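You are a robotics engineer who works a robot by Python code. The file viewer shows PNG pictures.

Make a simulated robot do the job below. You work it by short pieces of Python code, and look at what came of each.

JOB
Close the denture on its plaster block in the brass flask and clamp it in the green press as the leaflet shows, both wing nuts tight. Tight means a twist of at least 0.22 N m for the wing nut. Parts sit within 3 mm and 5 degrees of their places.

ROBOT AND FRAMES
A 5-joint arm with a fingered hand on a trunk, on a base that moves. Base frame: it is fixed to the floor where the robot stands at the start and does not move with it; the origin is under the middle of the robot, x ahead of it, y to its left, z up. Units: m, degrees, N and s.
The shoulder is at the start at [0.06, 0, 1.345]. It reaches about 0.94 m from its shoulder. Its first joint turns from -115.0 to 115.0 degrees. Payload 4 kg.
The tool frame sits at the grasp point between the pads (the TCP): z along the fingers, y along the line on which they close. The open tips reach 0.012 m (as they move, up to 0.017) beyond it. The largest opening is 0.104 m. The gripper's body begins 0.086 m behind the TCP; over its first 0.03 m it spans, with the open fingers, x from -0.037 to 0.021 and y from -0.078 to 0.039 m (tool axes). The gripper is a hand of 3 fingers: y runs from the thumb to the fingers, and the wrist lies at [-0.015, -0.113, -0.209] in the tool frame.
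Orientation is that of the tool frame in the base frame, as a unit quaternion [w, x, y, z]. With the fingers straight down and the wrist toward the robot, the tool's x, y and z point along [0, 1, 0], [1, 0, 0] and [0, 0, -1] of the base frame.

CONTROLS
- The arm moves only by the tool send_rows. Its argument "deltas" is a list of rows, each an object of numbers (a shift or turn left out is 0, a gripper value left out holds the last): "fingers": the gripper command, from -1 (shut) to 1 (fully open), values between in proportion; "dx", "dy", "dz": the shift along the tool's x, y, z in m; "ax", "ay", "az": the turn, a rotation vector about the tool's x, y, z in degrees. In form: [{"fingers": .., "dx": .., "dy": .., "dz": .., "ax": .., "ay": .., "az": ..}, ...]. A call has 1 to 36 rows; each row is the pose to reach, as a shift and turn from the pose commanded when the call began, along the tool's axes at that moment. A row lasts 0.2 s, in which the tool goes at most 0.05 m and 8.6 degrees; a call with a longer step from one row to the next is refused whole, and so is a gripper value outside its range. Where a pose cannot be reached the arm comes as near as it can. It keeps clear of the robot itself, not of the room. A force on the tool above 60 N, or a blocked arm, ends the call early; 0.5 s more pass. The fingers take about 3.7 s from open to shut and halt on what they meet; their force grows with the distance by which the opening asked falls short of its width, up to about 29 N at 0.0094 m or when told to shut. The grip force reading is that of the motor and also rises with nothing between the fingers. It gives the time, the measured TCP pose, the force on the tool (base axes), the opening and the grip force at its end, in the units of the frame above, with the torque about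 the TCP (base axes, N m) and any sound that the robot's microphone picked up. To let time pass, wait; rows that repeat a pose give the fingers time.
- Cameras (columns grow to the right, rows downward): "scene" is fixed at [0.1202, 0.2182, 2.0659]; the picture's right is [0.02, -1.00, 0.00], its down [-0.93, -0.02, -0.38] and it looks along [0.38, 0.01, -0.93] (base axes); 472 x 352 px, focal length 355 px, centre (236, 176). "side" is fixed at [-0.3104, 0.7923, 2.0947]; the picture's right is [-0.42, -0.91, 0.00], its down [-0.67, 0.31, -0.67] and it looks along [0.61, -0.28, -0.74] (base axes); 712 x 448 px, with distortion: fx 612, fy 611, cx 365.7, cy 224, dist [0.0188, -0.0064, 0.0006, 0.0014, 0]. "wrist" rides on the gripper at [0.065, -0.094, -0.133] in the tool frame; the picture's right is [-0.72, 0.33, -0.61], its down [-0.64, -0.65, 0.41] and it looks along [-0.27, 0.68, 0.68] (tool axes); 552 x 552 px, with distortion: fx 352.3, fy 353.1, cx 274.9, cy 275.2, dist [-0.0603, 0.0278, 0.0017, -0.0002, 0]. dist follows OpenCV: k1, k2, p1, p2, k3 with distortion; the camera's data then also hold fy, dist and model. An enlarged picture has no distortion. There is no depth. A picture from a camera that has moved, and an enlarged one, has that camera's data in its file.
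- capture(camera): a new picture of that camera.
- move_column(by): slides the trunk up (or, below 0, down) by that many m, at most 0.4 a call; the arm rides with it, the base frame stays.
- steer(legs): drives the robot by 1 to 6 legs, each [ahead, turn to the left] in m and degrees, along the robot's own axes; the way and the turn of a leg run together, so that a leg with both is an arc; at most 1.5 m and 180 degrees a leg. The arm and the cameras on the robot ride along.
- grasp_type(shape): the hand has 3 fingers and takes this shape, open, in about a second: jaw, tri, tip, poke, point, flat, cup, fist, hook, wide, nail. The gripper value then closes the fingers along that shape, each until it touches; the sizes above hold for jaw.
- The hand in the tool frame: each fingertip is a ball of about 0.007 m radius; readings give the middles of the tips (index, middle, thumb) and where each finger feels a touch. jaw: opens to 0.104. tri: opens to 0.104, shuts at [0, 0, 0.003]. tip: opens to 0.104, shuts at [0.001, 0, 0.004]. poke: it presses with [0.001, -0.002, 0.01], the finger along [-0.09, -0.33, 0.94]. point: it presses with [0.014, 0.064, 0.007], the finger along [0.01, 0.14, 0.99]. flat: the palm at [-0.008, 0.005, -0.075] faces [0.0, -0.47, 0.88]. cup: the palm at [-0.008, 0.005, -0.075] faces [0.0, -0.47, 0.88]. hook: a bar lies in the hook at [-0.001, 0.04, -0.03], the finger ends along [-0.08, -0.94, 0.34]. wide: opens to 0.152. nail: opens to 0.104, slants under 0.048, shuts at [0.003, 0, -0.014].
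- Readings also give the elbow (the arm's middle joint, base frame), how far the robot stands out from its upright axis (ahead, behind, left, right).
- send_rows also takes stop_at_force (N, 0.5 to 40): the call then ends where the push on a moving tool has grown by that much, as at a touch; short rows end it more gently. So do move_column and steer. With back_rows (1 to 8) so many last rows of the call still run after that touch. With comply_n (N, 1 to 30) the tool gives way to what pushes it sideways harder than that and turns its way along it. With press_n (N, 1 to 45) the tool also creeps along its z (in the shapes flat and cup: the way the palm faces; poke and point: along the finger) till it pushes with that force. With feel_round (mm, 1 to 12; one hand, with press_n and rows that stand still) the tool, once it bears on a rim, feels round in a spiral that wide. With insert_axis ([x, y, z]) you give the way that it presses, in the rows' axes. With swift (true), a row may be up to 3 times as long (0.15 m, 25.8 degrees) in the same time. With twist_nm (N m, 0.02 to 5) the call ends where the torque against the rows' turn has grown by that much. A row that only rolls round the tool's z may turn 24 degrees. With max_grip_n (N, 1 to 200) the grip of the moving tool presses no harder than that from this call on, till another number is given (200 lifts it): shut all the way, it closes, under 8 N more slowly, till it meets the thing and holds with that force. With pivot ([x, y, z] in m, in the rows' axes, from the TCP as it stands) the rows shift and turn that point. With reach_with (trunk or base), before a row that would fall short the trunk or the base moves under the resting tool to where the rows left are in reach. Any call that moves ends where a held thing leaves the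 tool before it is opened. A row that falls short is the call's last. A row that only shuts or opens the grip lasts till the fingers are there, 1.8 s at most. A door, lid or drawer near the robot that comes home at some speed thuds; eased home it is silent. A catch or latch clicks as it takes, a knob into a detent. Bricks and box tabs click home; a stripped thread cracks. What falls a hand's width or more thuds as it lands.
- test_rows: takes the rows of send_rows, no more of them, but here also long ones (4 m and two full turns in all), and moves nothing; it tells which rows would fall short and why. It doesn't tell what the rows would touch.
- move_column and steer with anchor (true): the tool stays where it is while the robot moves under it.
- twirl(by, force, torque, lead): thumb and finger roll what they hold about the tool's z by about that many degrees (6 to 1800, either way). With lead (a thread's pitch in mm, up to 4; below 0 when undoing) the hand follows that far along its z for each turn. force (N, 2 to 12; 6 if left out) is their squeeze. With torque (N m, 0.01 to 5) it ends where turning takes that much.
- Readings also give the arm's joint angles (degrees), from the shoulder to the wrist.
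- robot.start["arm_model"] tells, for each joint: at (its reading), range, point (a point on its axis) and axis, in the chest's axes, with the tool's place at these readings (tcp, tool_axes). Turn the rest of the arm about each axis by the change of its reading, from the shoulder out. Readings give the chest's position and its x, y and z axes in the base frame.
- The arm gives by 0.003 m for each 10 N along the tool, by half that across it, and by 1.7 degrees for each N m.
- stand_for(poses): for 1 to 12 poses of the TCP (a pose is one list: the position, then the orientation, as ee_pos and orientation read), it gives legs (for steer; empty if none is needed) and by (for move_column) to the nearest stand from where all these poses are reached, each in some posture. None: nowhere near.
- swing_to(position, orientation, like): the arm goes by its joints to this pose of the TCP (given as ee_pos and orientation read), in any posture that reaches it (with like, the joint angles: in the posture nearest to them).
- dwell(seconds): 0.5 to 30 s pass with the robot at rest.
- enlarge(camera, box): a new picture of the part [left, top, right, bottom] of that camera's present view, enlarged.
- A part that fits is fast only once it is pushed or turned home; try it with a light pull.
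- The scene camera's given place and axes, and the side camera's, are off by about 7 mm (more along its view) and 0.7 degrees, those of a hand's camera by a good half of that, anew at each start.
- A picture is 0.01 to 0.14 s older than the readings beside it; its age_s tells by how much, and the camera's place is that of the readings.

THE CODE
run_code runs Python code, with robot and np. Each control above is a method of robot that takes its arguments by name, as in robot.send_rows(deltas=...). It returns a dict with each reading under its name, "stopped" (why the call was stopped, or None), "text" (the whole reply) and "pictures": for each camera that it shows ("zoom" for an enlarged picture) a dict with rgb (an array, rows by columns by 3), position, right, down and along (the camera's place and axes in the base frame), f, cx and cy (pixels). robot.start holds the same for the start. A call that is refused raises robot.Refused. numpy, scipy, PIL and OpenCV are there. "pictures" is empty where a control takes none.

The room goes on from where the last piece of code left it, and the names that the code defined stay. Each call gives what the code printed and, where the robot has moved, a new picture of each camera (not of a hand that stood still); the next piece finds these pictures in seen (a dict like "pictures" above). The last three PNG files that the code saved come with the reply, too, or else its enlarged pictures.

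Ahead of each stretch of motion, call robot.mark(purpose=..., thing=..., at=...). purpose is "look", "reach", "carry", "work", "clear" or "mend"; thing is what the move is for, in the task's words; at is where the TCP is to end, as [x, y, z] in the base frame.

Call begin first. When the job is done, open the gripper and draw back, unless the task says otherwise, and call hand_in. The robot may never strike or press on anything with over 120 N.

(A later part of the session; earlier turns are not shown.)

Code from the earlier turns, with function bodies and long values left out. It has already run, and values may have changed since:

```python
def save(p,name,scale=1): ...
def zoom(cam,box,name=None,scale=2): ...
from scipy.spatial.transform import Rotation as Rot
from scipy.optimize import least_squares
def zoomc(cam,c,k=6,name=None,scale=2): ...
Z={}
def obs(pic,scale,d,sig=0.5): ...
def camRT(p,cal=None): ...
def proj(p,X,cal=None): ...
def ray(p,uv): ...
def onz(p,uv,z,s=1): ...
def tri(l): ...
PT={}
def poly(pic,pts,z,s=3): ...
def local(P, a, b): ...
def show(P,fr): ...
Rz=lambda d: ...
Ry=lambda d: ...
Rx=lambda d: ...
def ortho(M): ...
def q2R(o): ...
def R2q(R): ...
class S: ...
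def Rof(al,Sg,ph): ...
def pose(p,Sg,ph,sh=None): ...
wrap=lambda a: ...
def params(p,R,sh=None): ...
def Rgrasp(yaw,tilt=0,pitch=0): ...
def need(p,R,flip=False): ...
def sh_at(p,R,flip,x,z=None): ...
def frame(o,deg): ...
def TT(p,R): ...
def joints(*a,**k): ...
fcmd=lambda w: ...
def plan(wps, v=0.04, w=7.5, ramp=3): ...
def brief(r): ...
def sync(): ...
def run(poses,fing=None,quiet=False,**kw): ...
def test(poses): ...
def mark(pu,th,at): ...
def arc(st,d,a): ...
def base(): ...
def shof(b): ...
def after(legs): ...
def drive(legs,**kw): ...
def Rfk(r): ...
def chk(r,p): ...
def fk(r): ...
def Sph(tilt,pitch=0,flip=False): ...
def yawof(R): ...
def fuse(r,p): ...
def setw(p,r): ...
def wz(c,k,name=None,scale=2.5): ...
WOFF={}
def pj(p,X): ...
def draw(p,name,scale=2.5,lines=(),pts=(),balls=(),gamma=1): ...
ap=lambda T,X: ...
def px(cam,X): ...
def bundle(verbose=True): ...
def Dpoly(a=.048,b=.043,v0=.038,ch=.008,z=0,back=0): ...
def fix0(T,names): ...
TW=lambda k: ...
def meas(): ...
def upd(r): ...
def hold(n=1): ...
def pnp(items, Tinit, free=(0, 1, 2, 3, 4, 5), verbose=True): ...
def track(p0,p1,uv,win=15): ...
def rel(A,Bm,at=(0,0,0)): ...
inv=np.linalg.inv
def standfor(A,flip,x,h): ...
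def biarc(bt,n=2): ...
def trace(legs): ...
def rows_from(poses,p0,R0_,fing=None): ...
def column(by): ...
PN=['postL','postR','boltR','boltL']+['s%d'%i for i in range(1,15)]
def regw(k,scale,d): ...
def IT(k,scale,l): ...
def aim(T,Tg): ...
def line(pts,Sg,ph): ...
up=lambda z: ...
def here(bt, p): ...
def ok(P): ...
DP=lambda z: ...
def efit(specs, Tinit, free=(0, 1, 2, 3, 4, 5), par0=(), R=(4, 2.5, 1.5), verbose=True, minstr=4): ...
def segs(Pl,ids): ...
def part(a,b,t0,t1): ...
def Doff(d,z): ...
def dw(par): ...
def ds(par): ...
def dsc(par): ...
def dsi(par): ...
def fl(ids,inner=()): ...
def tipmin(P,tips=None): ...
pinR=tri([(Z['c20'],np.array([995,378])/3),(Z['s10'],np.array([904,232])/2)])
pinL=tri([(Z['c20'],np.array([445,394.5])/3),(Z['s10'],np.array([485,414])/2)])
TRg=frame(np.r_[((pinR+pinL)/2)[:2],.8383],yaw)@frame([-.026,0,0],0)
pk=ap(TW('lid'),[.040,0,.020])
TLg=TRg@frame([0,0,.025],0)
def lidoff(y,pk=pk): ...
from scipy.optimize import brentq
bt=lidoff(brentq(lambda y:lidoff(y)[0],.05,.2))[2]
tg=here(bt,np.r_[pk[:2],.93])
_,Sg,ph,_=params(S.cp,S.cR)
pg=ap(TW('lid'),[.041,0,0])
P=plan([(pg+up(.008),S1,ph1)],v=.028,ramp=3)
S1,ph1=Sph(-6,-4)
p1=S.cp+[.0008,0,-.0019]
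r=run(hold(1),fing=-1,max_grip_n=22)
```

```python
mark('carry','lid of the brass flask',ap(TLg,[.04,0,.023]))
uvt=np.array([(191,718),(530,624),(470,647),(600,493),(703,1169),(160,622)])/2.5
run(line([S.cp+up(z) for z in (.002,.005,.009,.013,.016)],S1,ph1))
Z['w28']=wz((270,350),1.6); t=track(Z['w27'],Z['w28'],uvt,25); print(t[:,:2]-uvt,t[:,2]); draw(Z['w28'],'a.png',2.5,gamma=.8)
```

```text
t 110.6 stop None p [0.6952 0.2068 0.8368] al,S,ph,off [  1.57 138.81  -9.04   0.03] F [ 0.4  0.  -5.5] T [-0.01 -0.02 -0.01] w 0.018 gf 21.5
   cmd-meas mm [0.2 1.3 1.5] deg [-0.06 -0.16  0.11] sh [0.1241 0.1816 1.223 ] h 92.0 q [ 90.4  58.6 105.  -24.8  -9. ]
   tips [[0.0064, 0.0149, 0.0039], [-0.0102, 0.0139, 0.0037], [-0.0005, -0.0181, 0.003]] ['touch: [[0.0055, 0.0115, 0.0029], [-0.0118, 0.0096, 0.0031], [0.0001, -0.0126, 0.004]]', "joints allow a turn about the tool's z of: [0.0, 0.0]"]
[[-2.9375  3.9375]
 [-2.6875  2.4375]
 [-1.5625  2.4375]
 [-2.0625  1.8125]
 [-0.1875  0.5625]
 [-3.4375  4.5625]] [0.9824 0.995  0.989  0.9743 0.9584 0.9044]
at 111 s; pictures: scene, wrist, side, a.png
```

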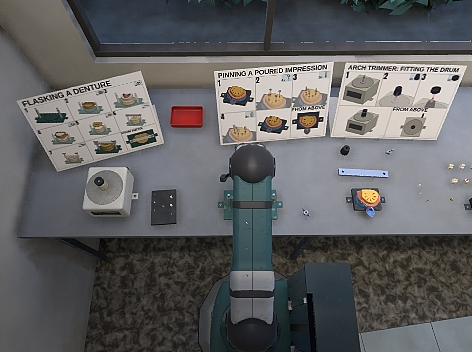

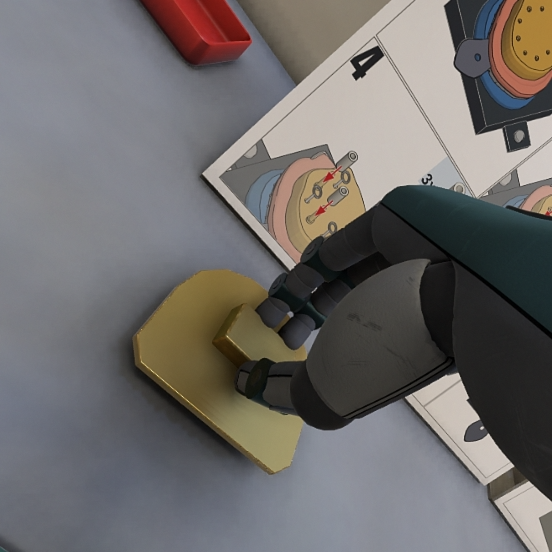

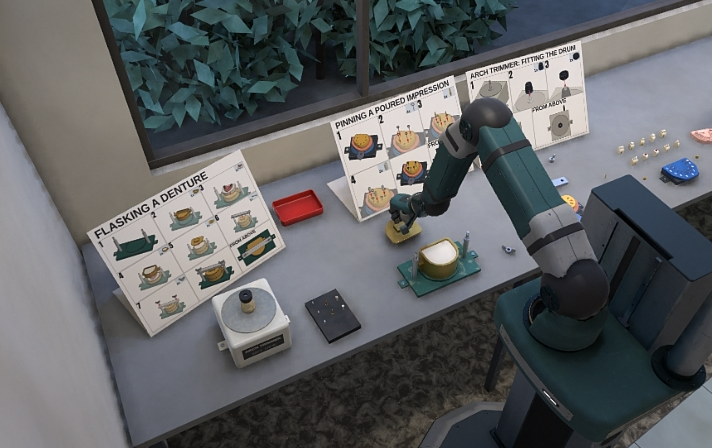

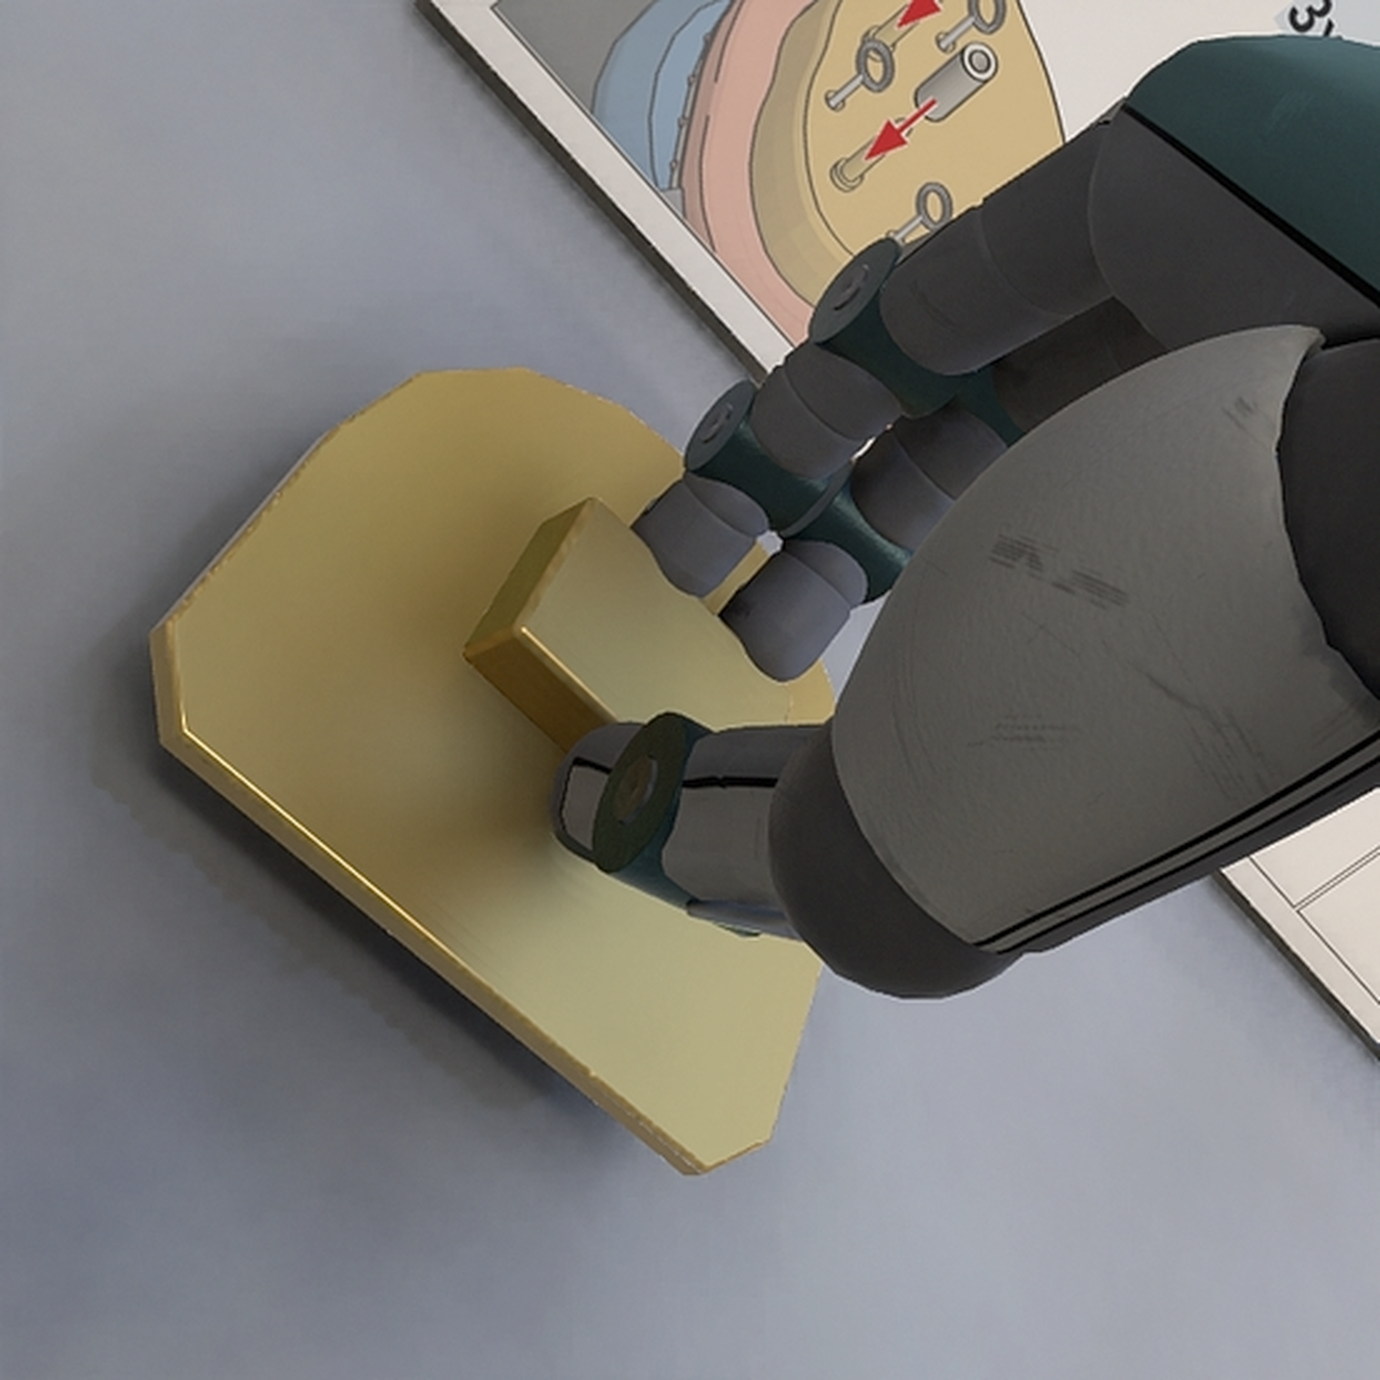

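```python
uv2=t[:,:2]
run(line([S.cp+up(z) for z in (.004,.011,.02,.029,.036,.04)],S1,ph1))
Z['w29']=wz((270,350),1.6); t=track(Z['w28'],Z['w29'],uv2,25); print(t[:,:2]-uv2,t[:,2]); draw(Z['w29'],'a.png',2.5,gamma=.8)
Z['s29']=zoomc('side',px('side',S.p),6); draw(Z['s29'],'b.png',2,gamma=.8)
```

```text
t 112.0 stop None p [0.696  0.2071 0.8768] al,S,ph,off [  1.6  138.74  -9.     0.02] F [ 0.5  0.6 -6.1] T [ 0.   -0.04  0.05] w 0.018 gf 21.9
   cmd-meas mm [-0.6  1.   1.5] deg [-0.08 -0.1   0.18] sh [0.1241 0.1816 1.223 ] h 92.0 q [ 90.4  52.5 107.9 -21.7  -9. ]
   tips [[0.0064, 0.0149, 0.0039], [-0.0102, 0.0139, 0.0037], [-0.0005, -0.0181, 0.003]] ['touch: [[0.0056, 0.0112, 0.0031], [-0.0117, 0.0102, 0.0032], [0.0004, -0.0129, 0.0027]]', "joints allow a turn about the tool's z of: [0.0, 0.0]"]
[[-0.0625  0.0625]
 [ 0.1875  0.3125]
 [-0.0625  0.0625]
 [-0.3125  0.3125]
 [-0.1875 -0.3125]
 [ 0.0625  0.3125]] [0.9519 0.9992 0.993  0.9874 0.9271 0.8071]
at 112 s; pictures: scene, wrist, side, a.png, b.png
```

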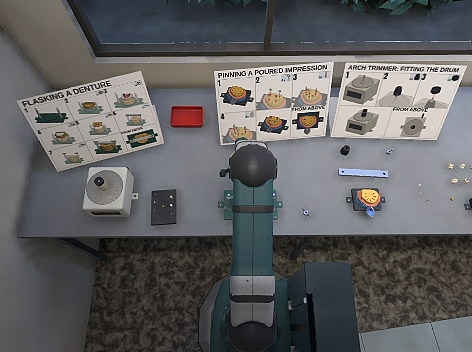

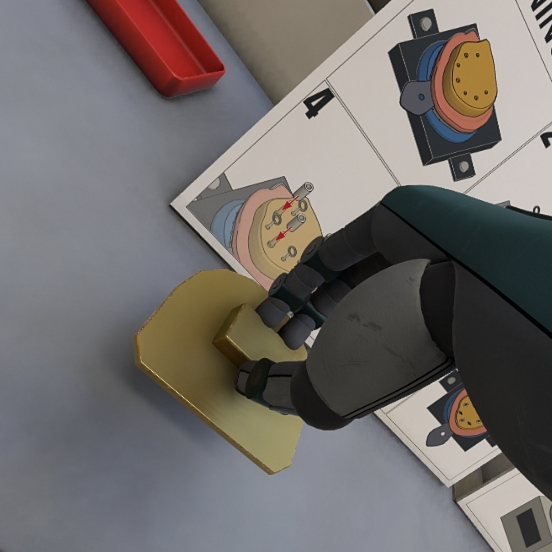

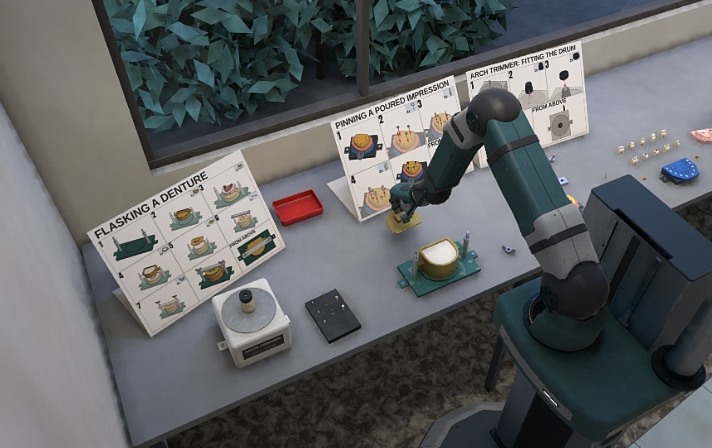

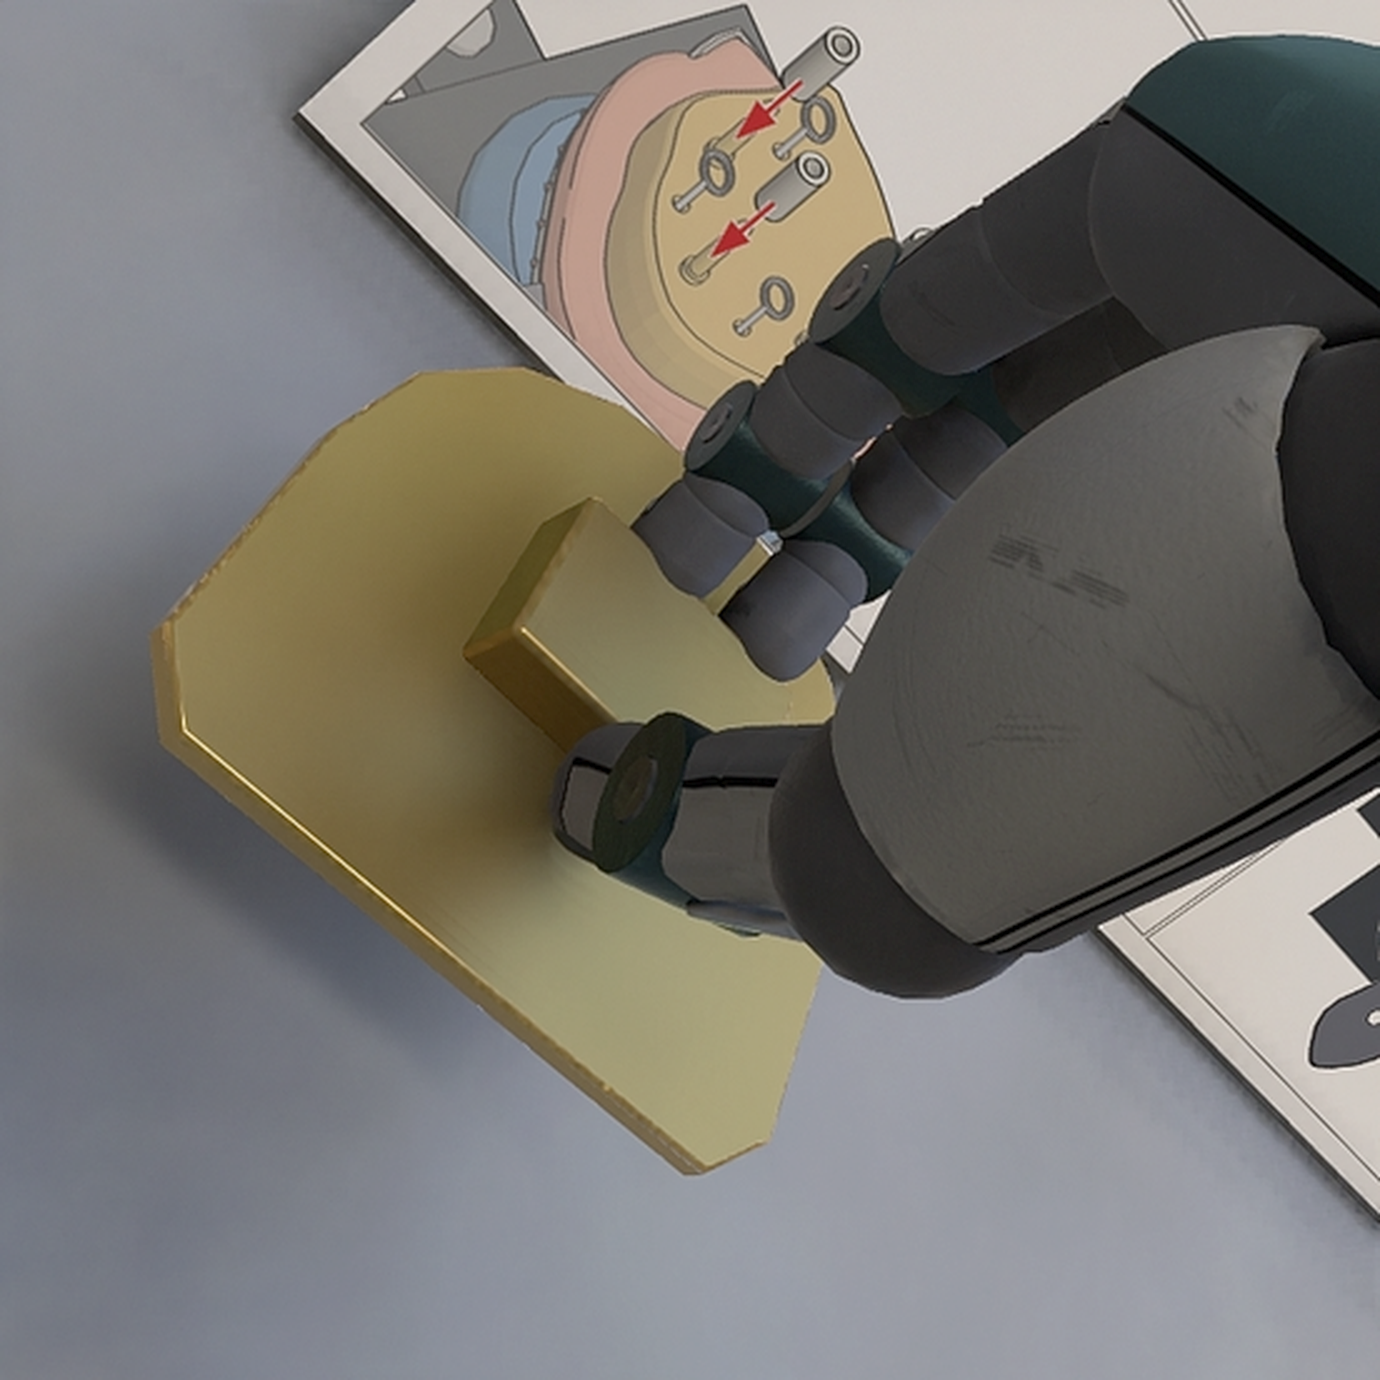

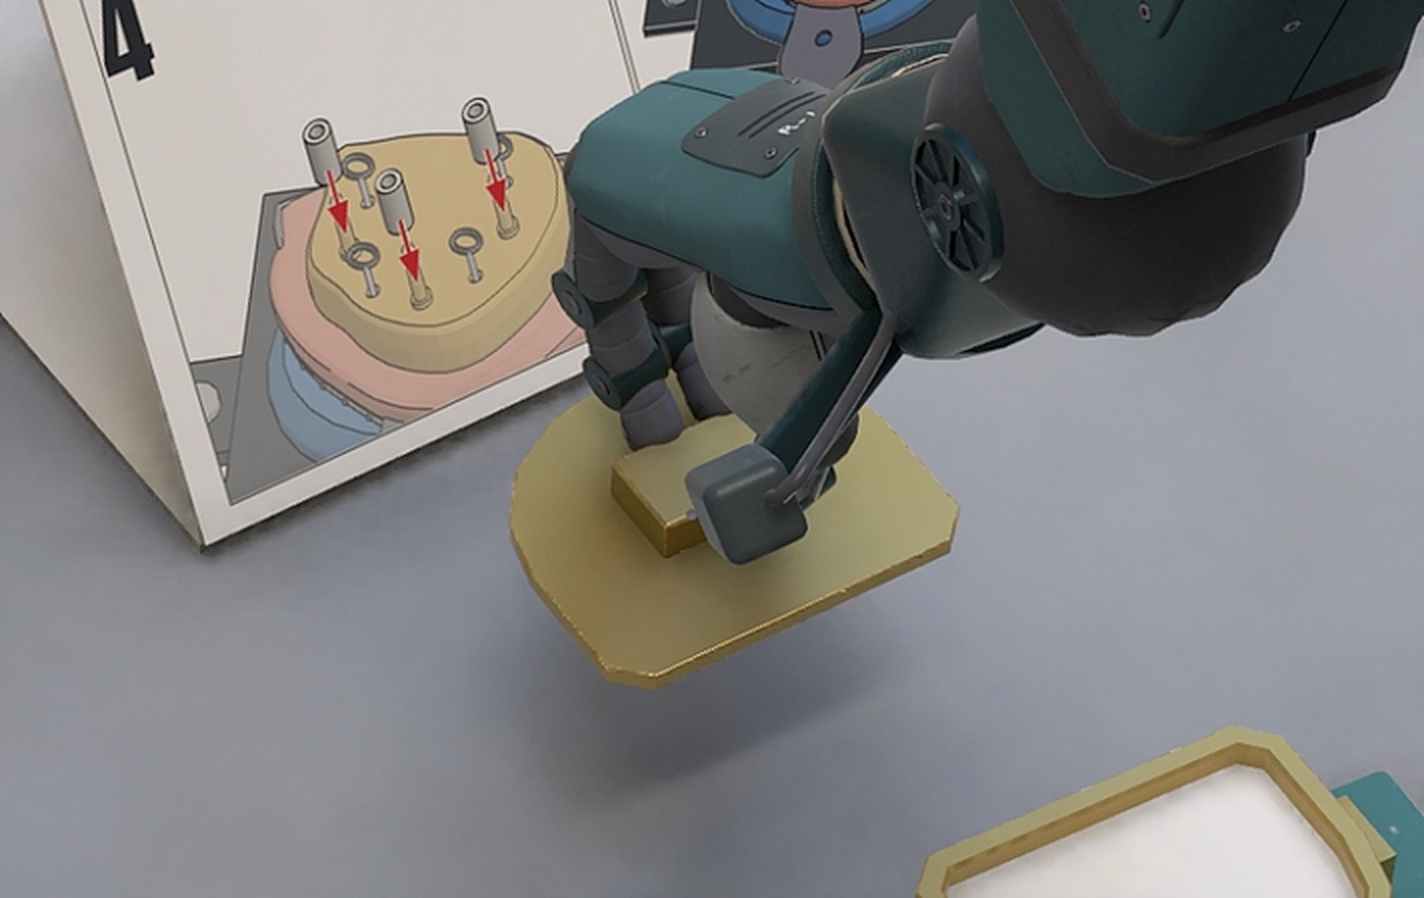

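```python
Lt=Dpoly(z=.009); Lb=Dpoly(z=.005)
KN=lambda z:np.array([[.029,-.0195,z],[.029,.0195,z],[.051,.0195,z],[.051,-.0195,z]])
def lidseg(top,bot,kt=(),kb=()):
    return lambda q:segs(Doff(q[0],q[1]),top)+segs(Doff(q[0],.005),bot)
Tq=efit([(Z['ring_sc'],lidseg(range(3,11),[0,1,12])),(Z['ring_si'],lidseg(range(5,12),[0,1,2,3])),(Z['w26'],lidseg(range(5,12),[0,1,2]))],TW('lid'),free=(0,1,2,5),par0=[0,.009]); print(rel(TW('lid'),Tq,(.04,0,0)))
def pnp2(items,wkey,Tinit):
    # joint fit of the part's pose and the hand picture's own offset
    key=tuple(Z[wkey]['position'])
    def f(x):
        WOFF[key]=x[6:]; T=Tinit@TT(x[:3],Rot.from_rotvec(x[3:6]).as_matrix())
        return np.r_[np.concatenate([pj(p,ap(T,X))-uv for p,X,uv in items]),x[6:]/np.r_[[.0006]*3,[.002]*3]]
    s=least_squares(f,np.zeros(12),x_scale=.001,loss='soft_l1'); f(s.x); print('res',np.round(np.linalg.norm(s.fun[:-6].reshape(-1,2),axis=1),1),s.x[6:])
    return Tinit@TT(s.x[:3],Rot.from_rotvec(s.x[3:6]).as_matrix())
T=pnp2(IT('w29',2.5,[(Lb[1],(161,746)),(Lb[2],(149,634)),(Lb[0],(686,1175)),(Lt[0],(703,1174)),(Lt[12],(770,1143)),(Lt[4],(418,370)),(Lt[5],(522,366)),(Lt[6],(622,404))])+IT('s29',2,[(Lb[1],(653,689)),(Lb[2],(605,679)),(Lb[0],(950,553)),(Lt[12],(960,507)),(Lt[5],(515,474)),(Lt[6],(553,421))]),'w29',frame(S.p-Z['w27']['tool'][:3,3],0)@TW('lid'))
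print(rel(TW('lid'),T,(.04,0,0))); H=inv(Z['w29']['tool'])@T
TR=efit([(Z['s26b'],lambda q:segs(Doff(q[0],.0295),[0,1,12])+segs(Doff(q[1],.030),[5,6,7,8,9,10,11])+segs(Doff(.006,q[2]),[0,1,2,3]))],TRg,free=(0,1,5),par0=[0,.005,.024]); print(rel(TRg,TR,(.04,0,0)))
draw(Z['s26b'],'a.png',2,lines=[ap(TRg,Doff(0,.030))],pts=[pinL,pinR])
A=TLg@inv(H); print(A[:3,3],params(A[:3,3],A[:3,:3]))
```

```text
efit [(41, 0.31), (74, 0.17), (91, 0.36)] par mm [ 0.7609 11.9275]
(array([ 0.62, -0.24, -2.11]), array([ 0.  ,  0.  , -0.19]))
res [0.5 0.2 1.5 1.2 0.2 1.1 0.3 0.6 1.  0.5 1.  0.8 1.1 0.6] [-0.0004  0.0002 -0.0001 -0.0008 -0.0005  0.0002]
(array([ 1.55,  0.52, 53.3 ]), array([-0.4 , -1.48,  0.76]))
efit [(93, 0.18)] par mm [-1.3607  5.563  25.7012]
(array([-0.09,  1.  ,  0.  ]), array([0.  , 0.  , 0.24]))
[0.5332 0.1777 0.8859] (np.float64(0.5314379330064853), np.float64(219.74754234409912), np.float64(172.21487535682664), np.float64(0.6054493807502346))
at 112 s; pictures: a.png
```

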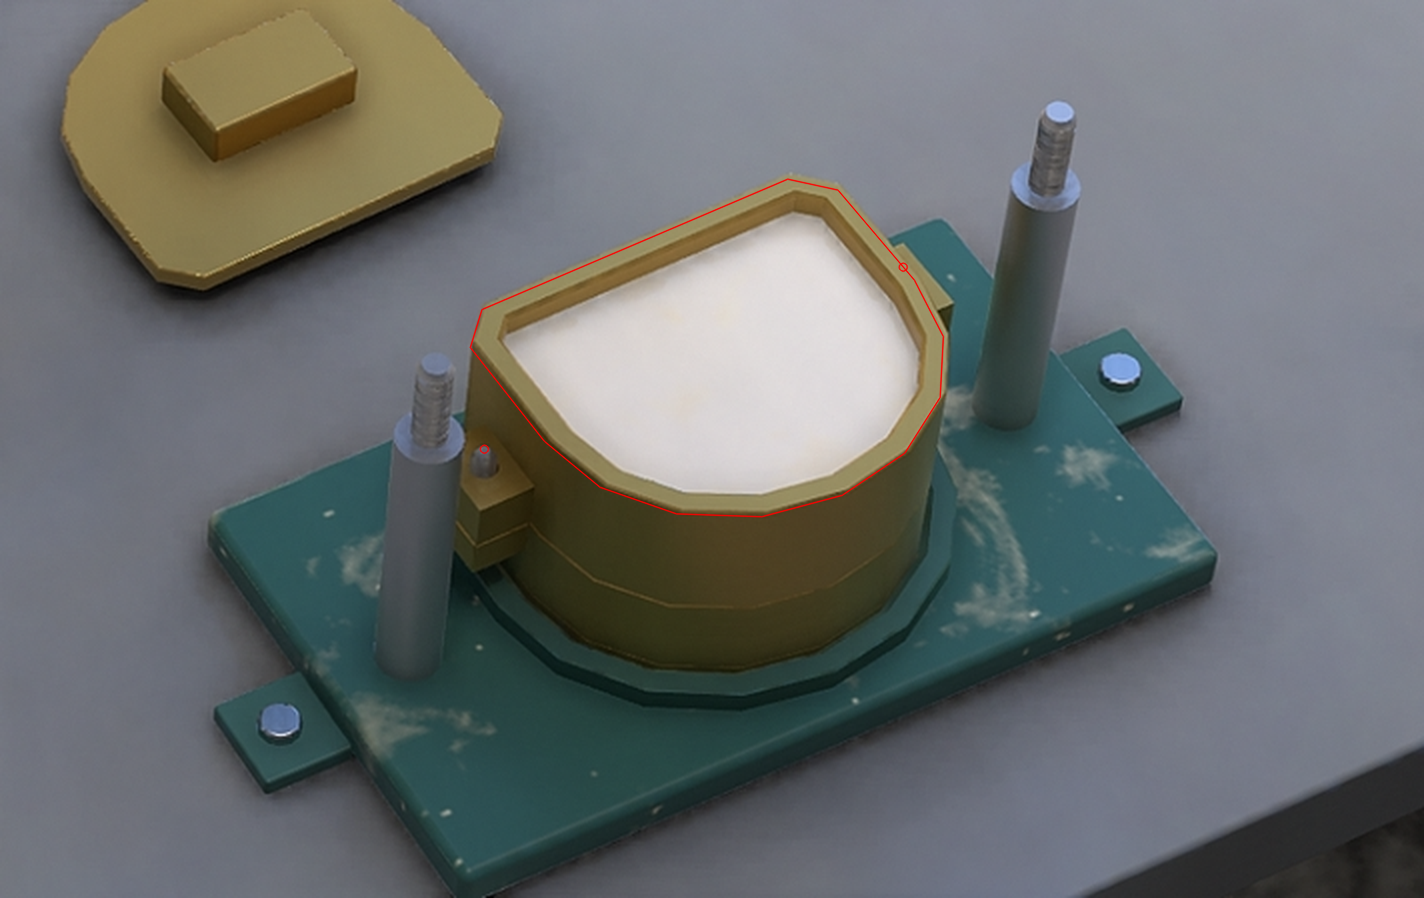

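```python
S2,ph2=219.9,171.5
P=plan([([.672,.203,.925],S1+8,ph1+18),([.60,.19,.955],180,81),(np.r_[A[:2,3]+[.012,0],.95],S2-6,ph2-14),(A[:3,3]+up(.035),S2,ph2),(A[:3,3]+up(.016),S2,ph2)],v=.025,w=7.3,ramp=4); assert ok(P)
X=np.array([ap(TT(*x)@H,np.r_[Lt,Dpoly()]) for x in P]); print('lowest',X[...,2].min(1)); d=tipmin(P,ap(H,np.r_[Lt,Dpoly()])); print(d)
assert d>.022 and len(P)<=36
run(P)
Z['w30']=wz((240,340),1.25); T=Z['w30']['tool']@H
draw(Z['w30'],'a.png',2.5,pts=[PT[n] for n in PN[:4]],gamma=.8)
Z['s30']=zoomc('side',px('side',S.p),6); draw(Z['s30'],'b.png',2,gamma=.8)
print(rel(TLg,T,(.04,0,0)))
```

```text
32 rows [ 90.4166  38.0745  89.8385 -20.7284  -7.5682   0.4532] [ 95.4848  56.3432 111.3397  75.1512 171.5      0.5442] True
lowest [0.8594 0.8683 0.8801 0.8917 0.8955 0.8978 0.9001 0.9024 0.9047 0.907  0.9084 0.9098 0.911  0.9121 0.9127 0.9126 0.9125 0.9126 0.913  0.9128 0.9129 0.9132
 0.9139 0.9149 0.9158 0.9171 0.9188 0.9193 0.9119 0.8974 0.8853 0.8792]
0.029855742702342997
t 118.9 stop None p [0.5336 0.176  0.9005] al,S,ph,off [  0.6  220.2  171.55   0.01] F [-1.1  0.  -7.5] T [-0.01  0.07  0.  ] w 0.0171 gf 21.8
   cmd-meas mm [-0.4  1.7  1.4] deg [ 0.02 -0.3   0.25] sh [0.124  0.1814 1.223 ] h 92.0 q [ 91.4  56.8  89.3  74.  171.5]
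   tips [[0.0064, 0.0149, 0.0039], [-0.01, 0.0153, 0.0031], [-0.0005, -0.0181, 0.003]] ['touch: [[0.0056, 0.0113, 0.0032], [-0.0096, 0.0096, 0.0039], [-0.0008, -0.0127, 0.0023]]', "joints allow a turn about the tool's z of: [0.0, 0.0]"]
(array([-0.16,  1.68, 14.59]), array([ 0.  , -0.45,  0.97]))
at 119 s; pictures: scene, wrist, side, a.png, b.png
```

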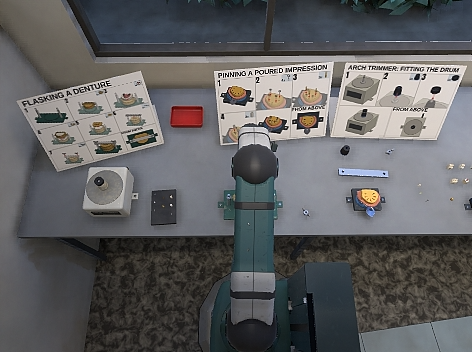

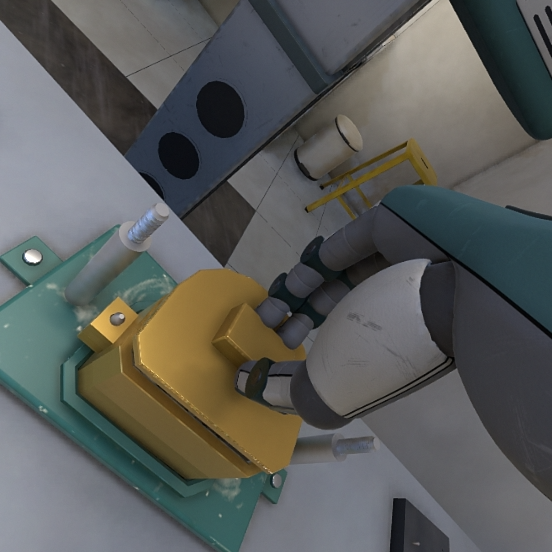

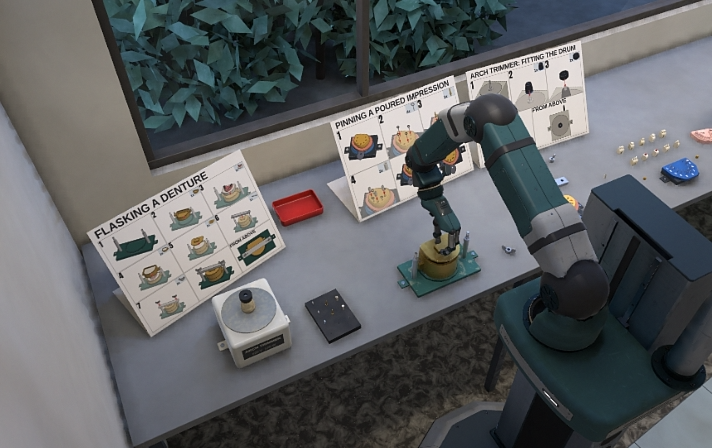

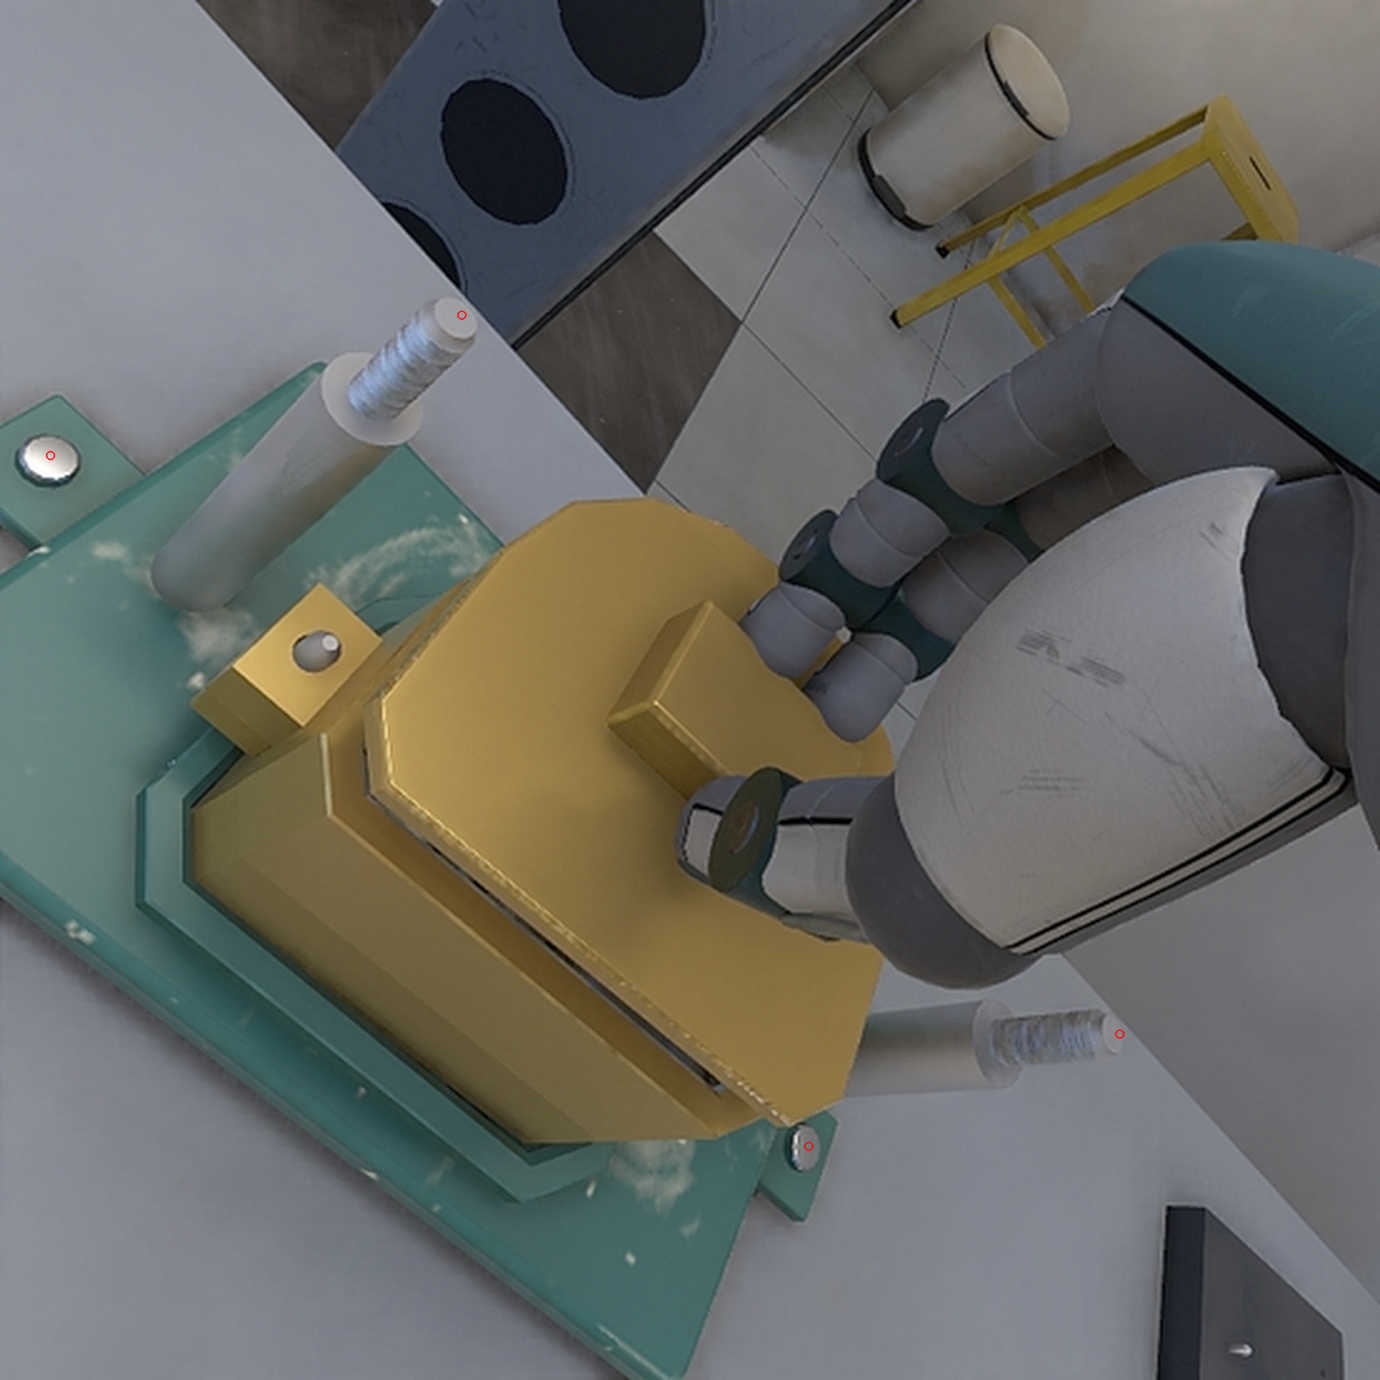

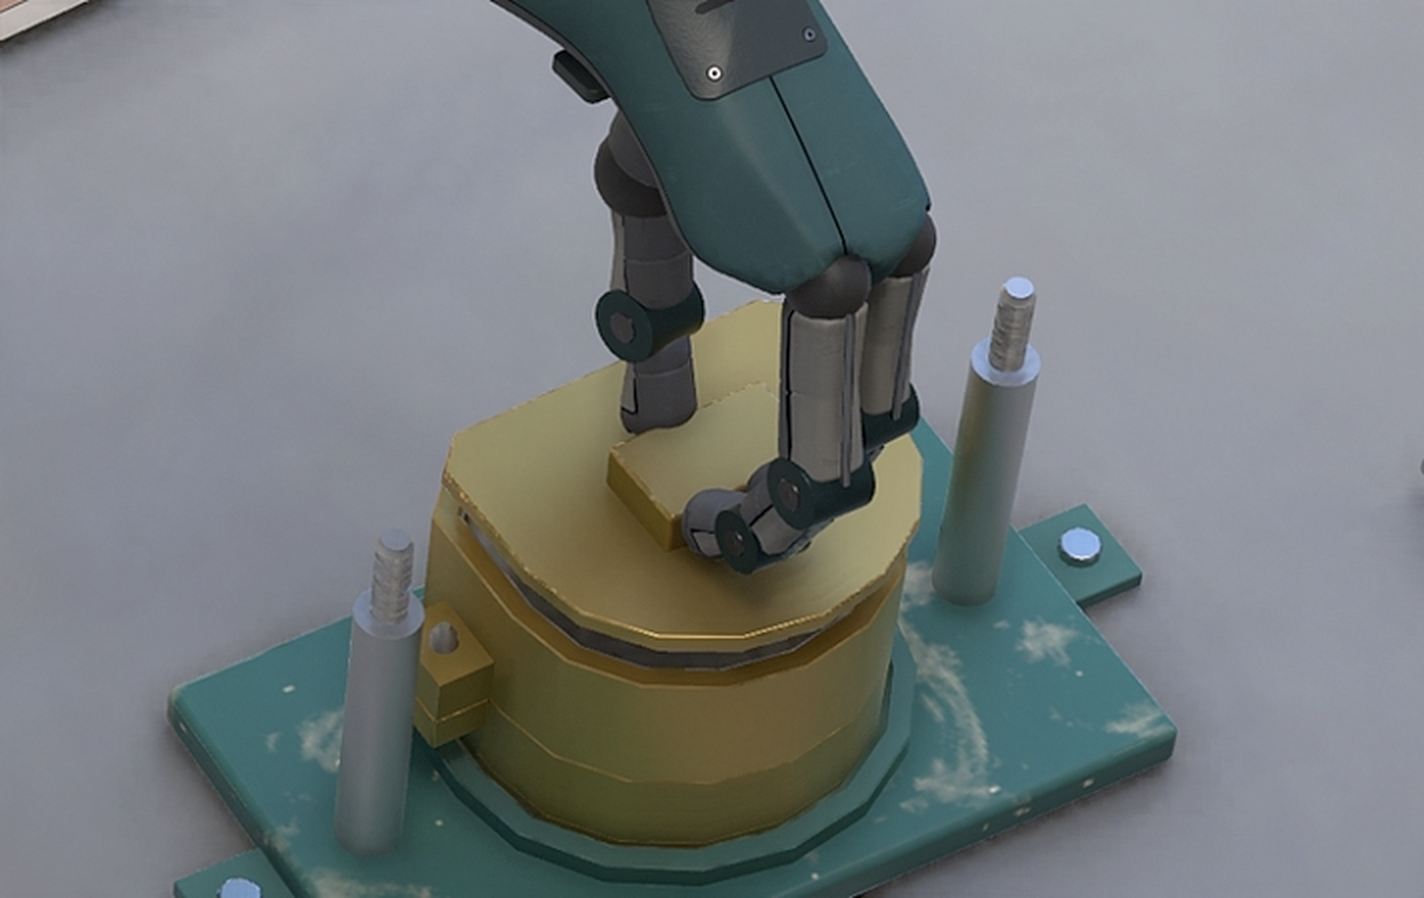

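```python
regw('w30',2.5,dict(postR=(456,319),boltR=(50,458),boltL=(807,1148),s7=(630,1258),s14=(463,520),postL=(1114,1034)))
Rc=Doff(.0003,.030); Lc=Doff(.0003,.009)
TR=pnp(IT('w30',2.5,[(Rc[1],(329,813)),(Rc[2],(324,735)),(Rc[0],(715,1137))])+IT('s30',2,[(Rc[10],(557,657)),(Rc[9],(636,685)),(Rc[8],(721,686)),(Rc[7],(801,664)),(Rc[12],(433,520))])+IT('s26b',2,[(Rc[1],(789,175)),(Rc[2],(838,185)),(Rc[0],(482,307))]),TRg,free=(0,1,2,5)); print(rel(TRg,TR,(.04,0,0)))
T=pnp(IT('w30',2.5,[(Lb[1],(372,795)),(Lb[2],(364,707)),(Lc[1],(389,786)),(Lc[2],(383,699)),(Lc[0],(790,1124)),(Lc[12],(841,1099)),(Lc[4],(571,503)),(Lc[5],(650,498)),(Lc[6],(726,527))])+IT('s30',2,[(Lc[10],(576,609)),(Lc[9],(655,635)),(Lc[8],(741,637)),(Lc[7],(822,615)),(Lc[0],(455,434)),(Lc[12],(444,473)),(Lb[9],(653,650)),(Lb[8],(739,652))]),T)
TLg=TR@frame([0,0,.0253],0); print(rel(TLg,T,(.04,0,0)))
p,Sg,ph=aim(T,TLg); print(S.cp)
A=TLg@inv(T)@TT(S.cp,S.cR); print(standfor(A,True,S.sh[0],S.h)-base())
```

```text
reg [ 0.0009 -0.0002 -0.0006  0.0009 -0.      0.0005] [ 0.3 -0.1 -0.7  0.1 -0.6 -0.4  0.6  0.3  0.6 -0.4 -0.   0.2]
pnp res [1.2 0.4 0.6 1.8 0.7 0.4 0.8 1.1 0.5 0.8 1.2]
(array([-0.23,  0.16,  1.19]), array([ 0.  ,  0.  , -0.15]))
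pnp res [0.9 0.3 0.6 0.9 0.7 0.7 1.4 1.4 1.9 1.3 0.4 0.2 1.2 0.5 0.1 0.7 1.2]
(array([ 0.83,  1.37, 13.2 ]), array([1.02, 0.32, 1.32]))
aim [0.5342 0.1787 0.8888] [  0.26 220.27 171.44   1.26]
[0.5332 0.1777 0.9019]
[0.     0.0182 0.    ]
at 119 s; pictures: none, as the robot has not moved
```

```python
z0=S.p[2]; ph=171.7
mark('carry','lid of the brass flask',p)
r=run(line([p+up(z) for z in (.0105,.008,.006,.0045,.003,.0015,0,-.0015,-.003)],Sg,ph),stop_at_force=11); print('sank',z0-S.p[2])
Z['w31']=wz((240,340),1.25,'a.png'); Z['s31']=zoomc('side',px('side',S.p),6); draw(Z['s31'],'b.png',2,lines=[ap(TLg,Lc)],gamma=.8)
```

```text
t 121.0 stop None p [0.534  0.1774 0.8889] al,S,ph,off [  0.83 220.55 171.58   0.09] F [-0.4 -1.5  3.4] T [ 0.03  0.04 -0.02] w 0.0168 gf 22.4
   cmd-meas mm [ 0.2  1.3 -3.1] deg [-0.14 -0.28  0.14] sh [0.1217 0.1809 1.2247] h 92.0 q [ 91.2  59.   87.7  73.9 171.6]
   tips [[0.0064, 0.0149, 0.0039], [-0.0112, 0.0152, 0.0043], [-0.0005, -0.0181, 0.003]] ['touch: [[0.0064, 0.0112, 0.0031], [-0.0112, 0.0106, 0.0044], [-0.0001, -0.0126, 0.0032]]', "joints allow a turn about the tool's z of: [0.0, 0.0]"]
sank 0.011676659600536432
at 121 s; pictures: scene, wrist, side, a.png, b.png
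```

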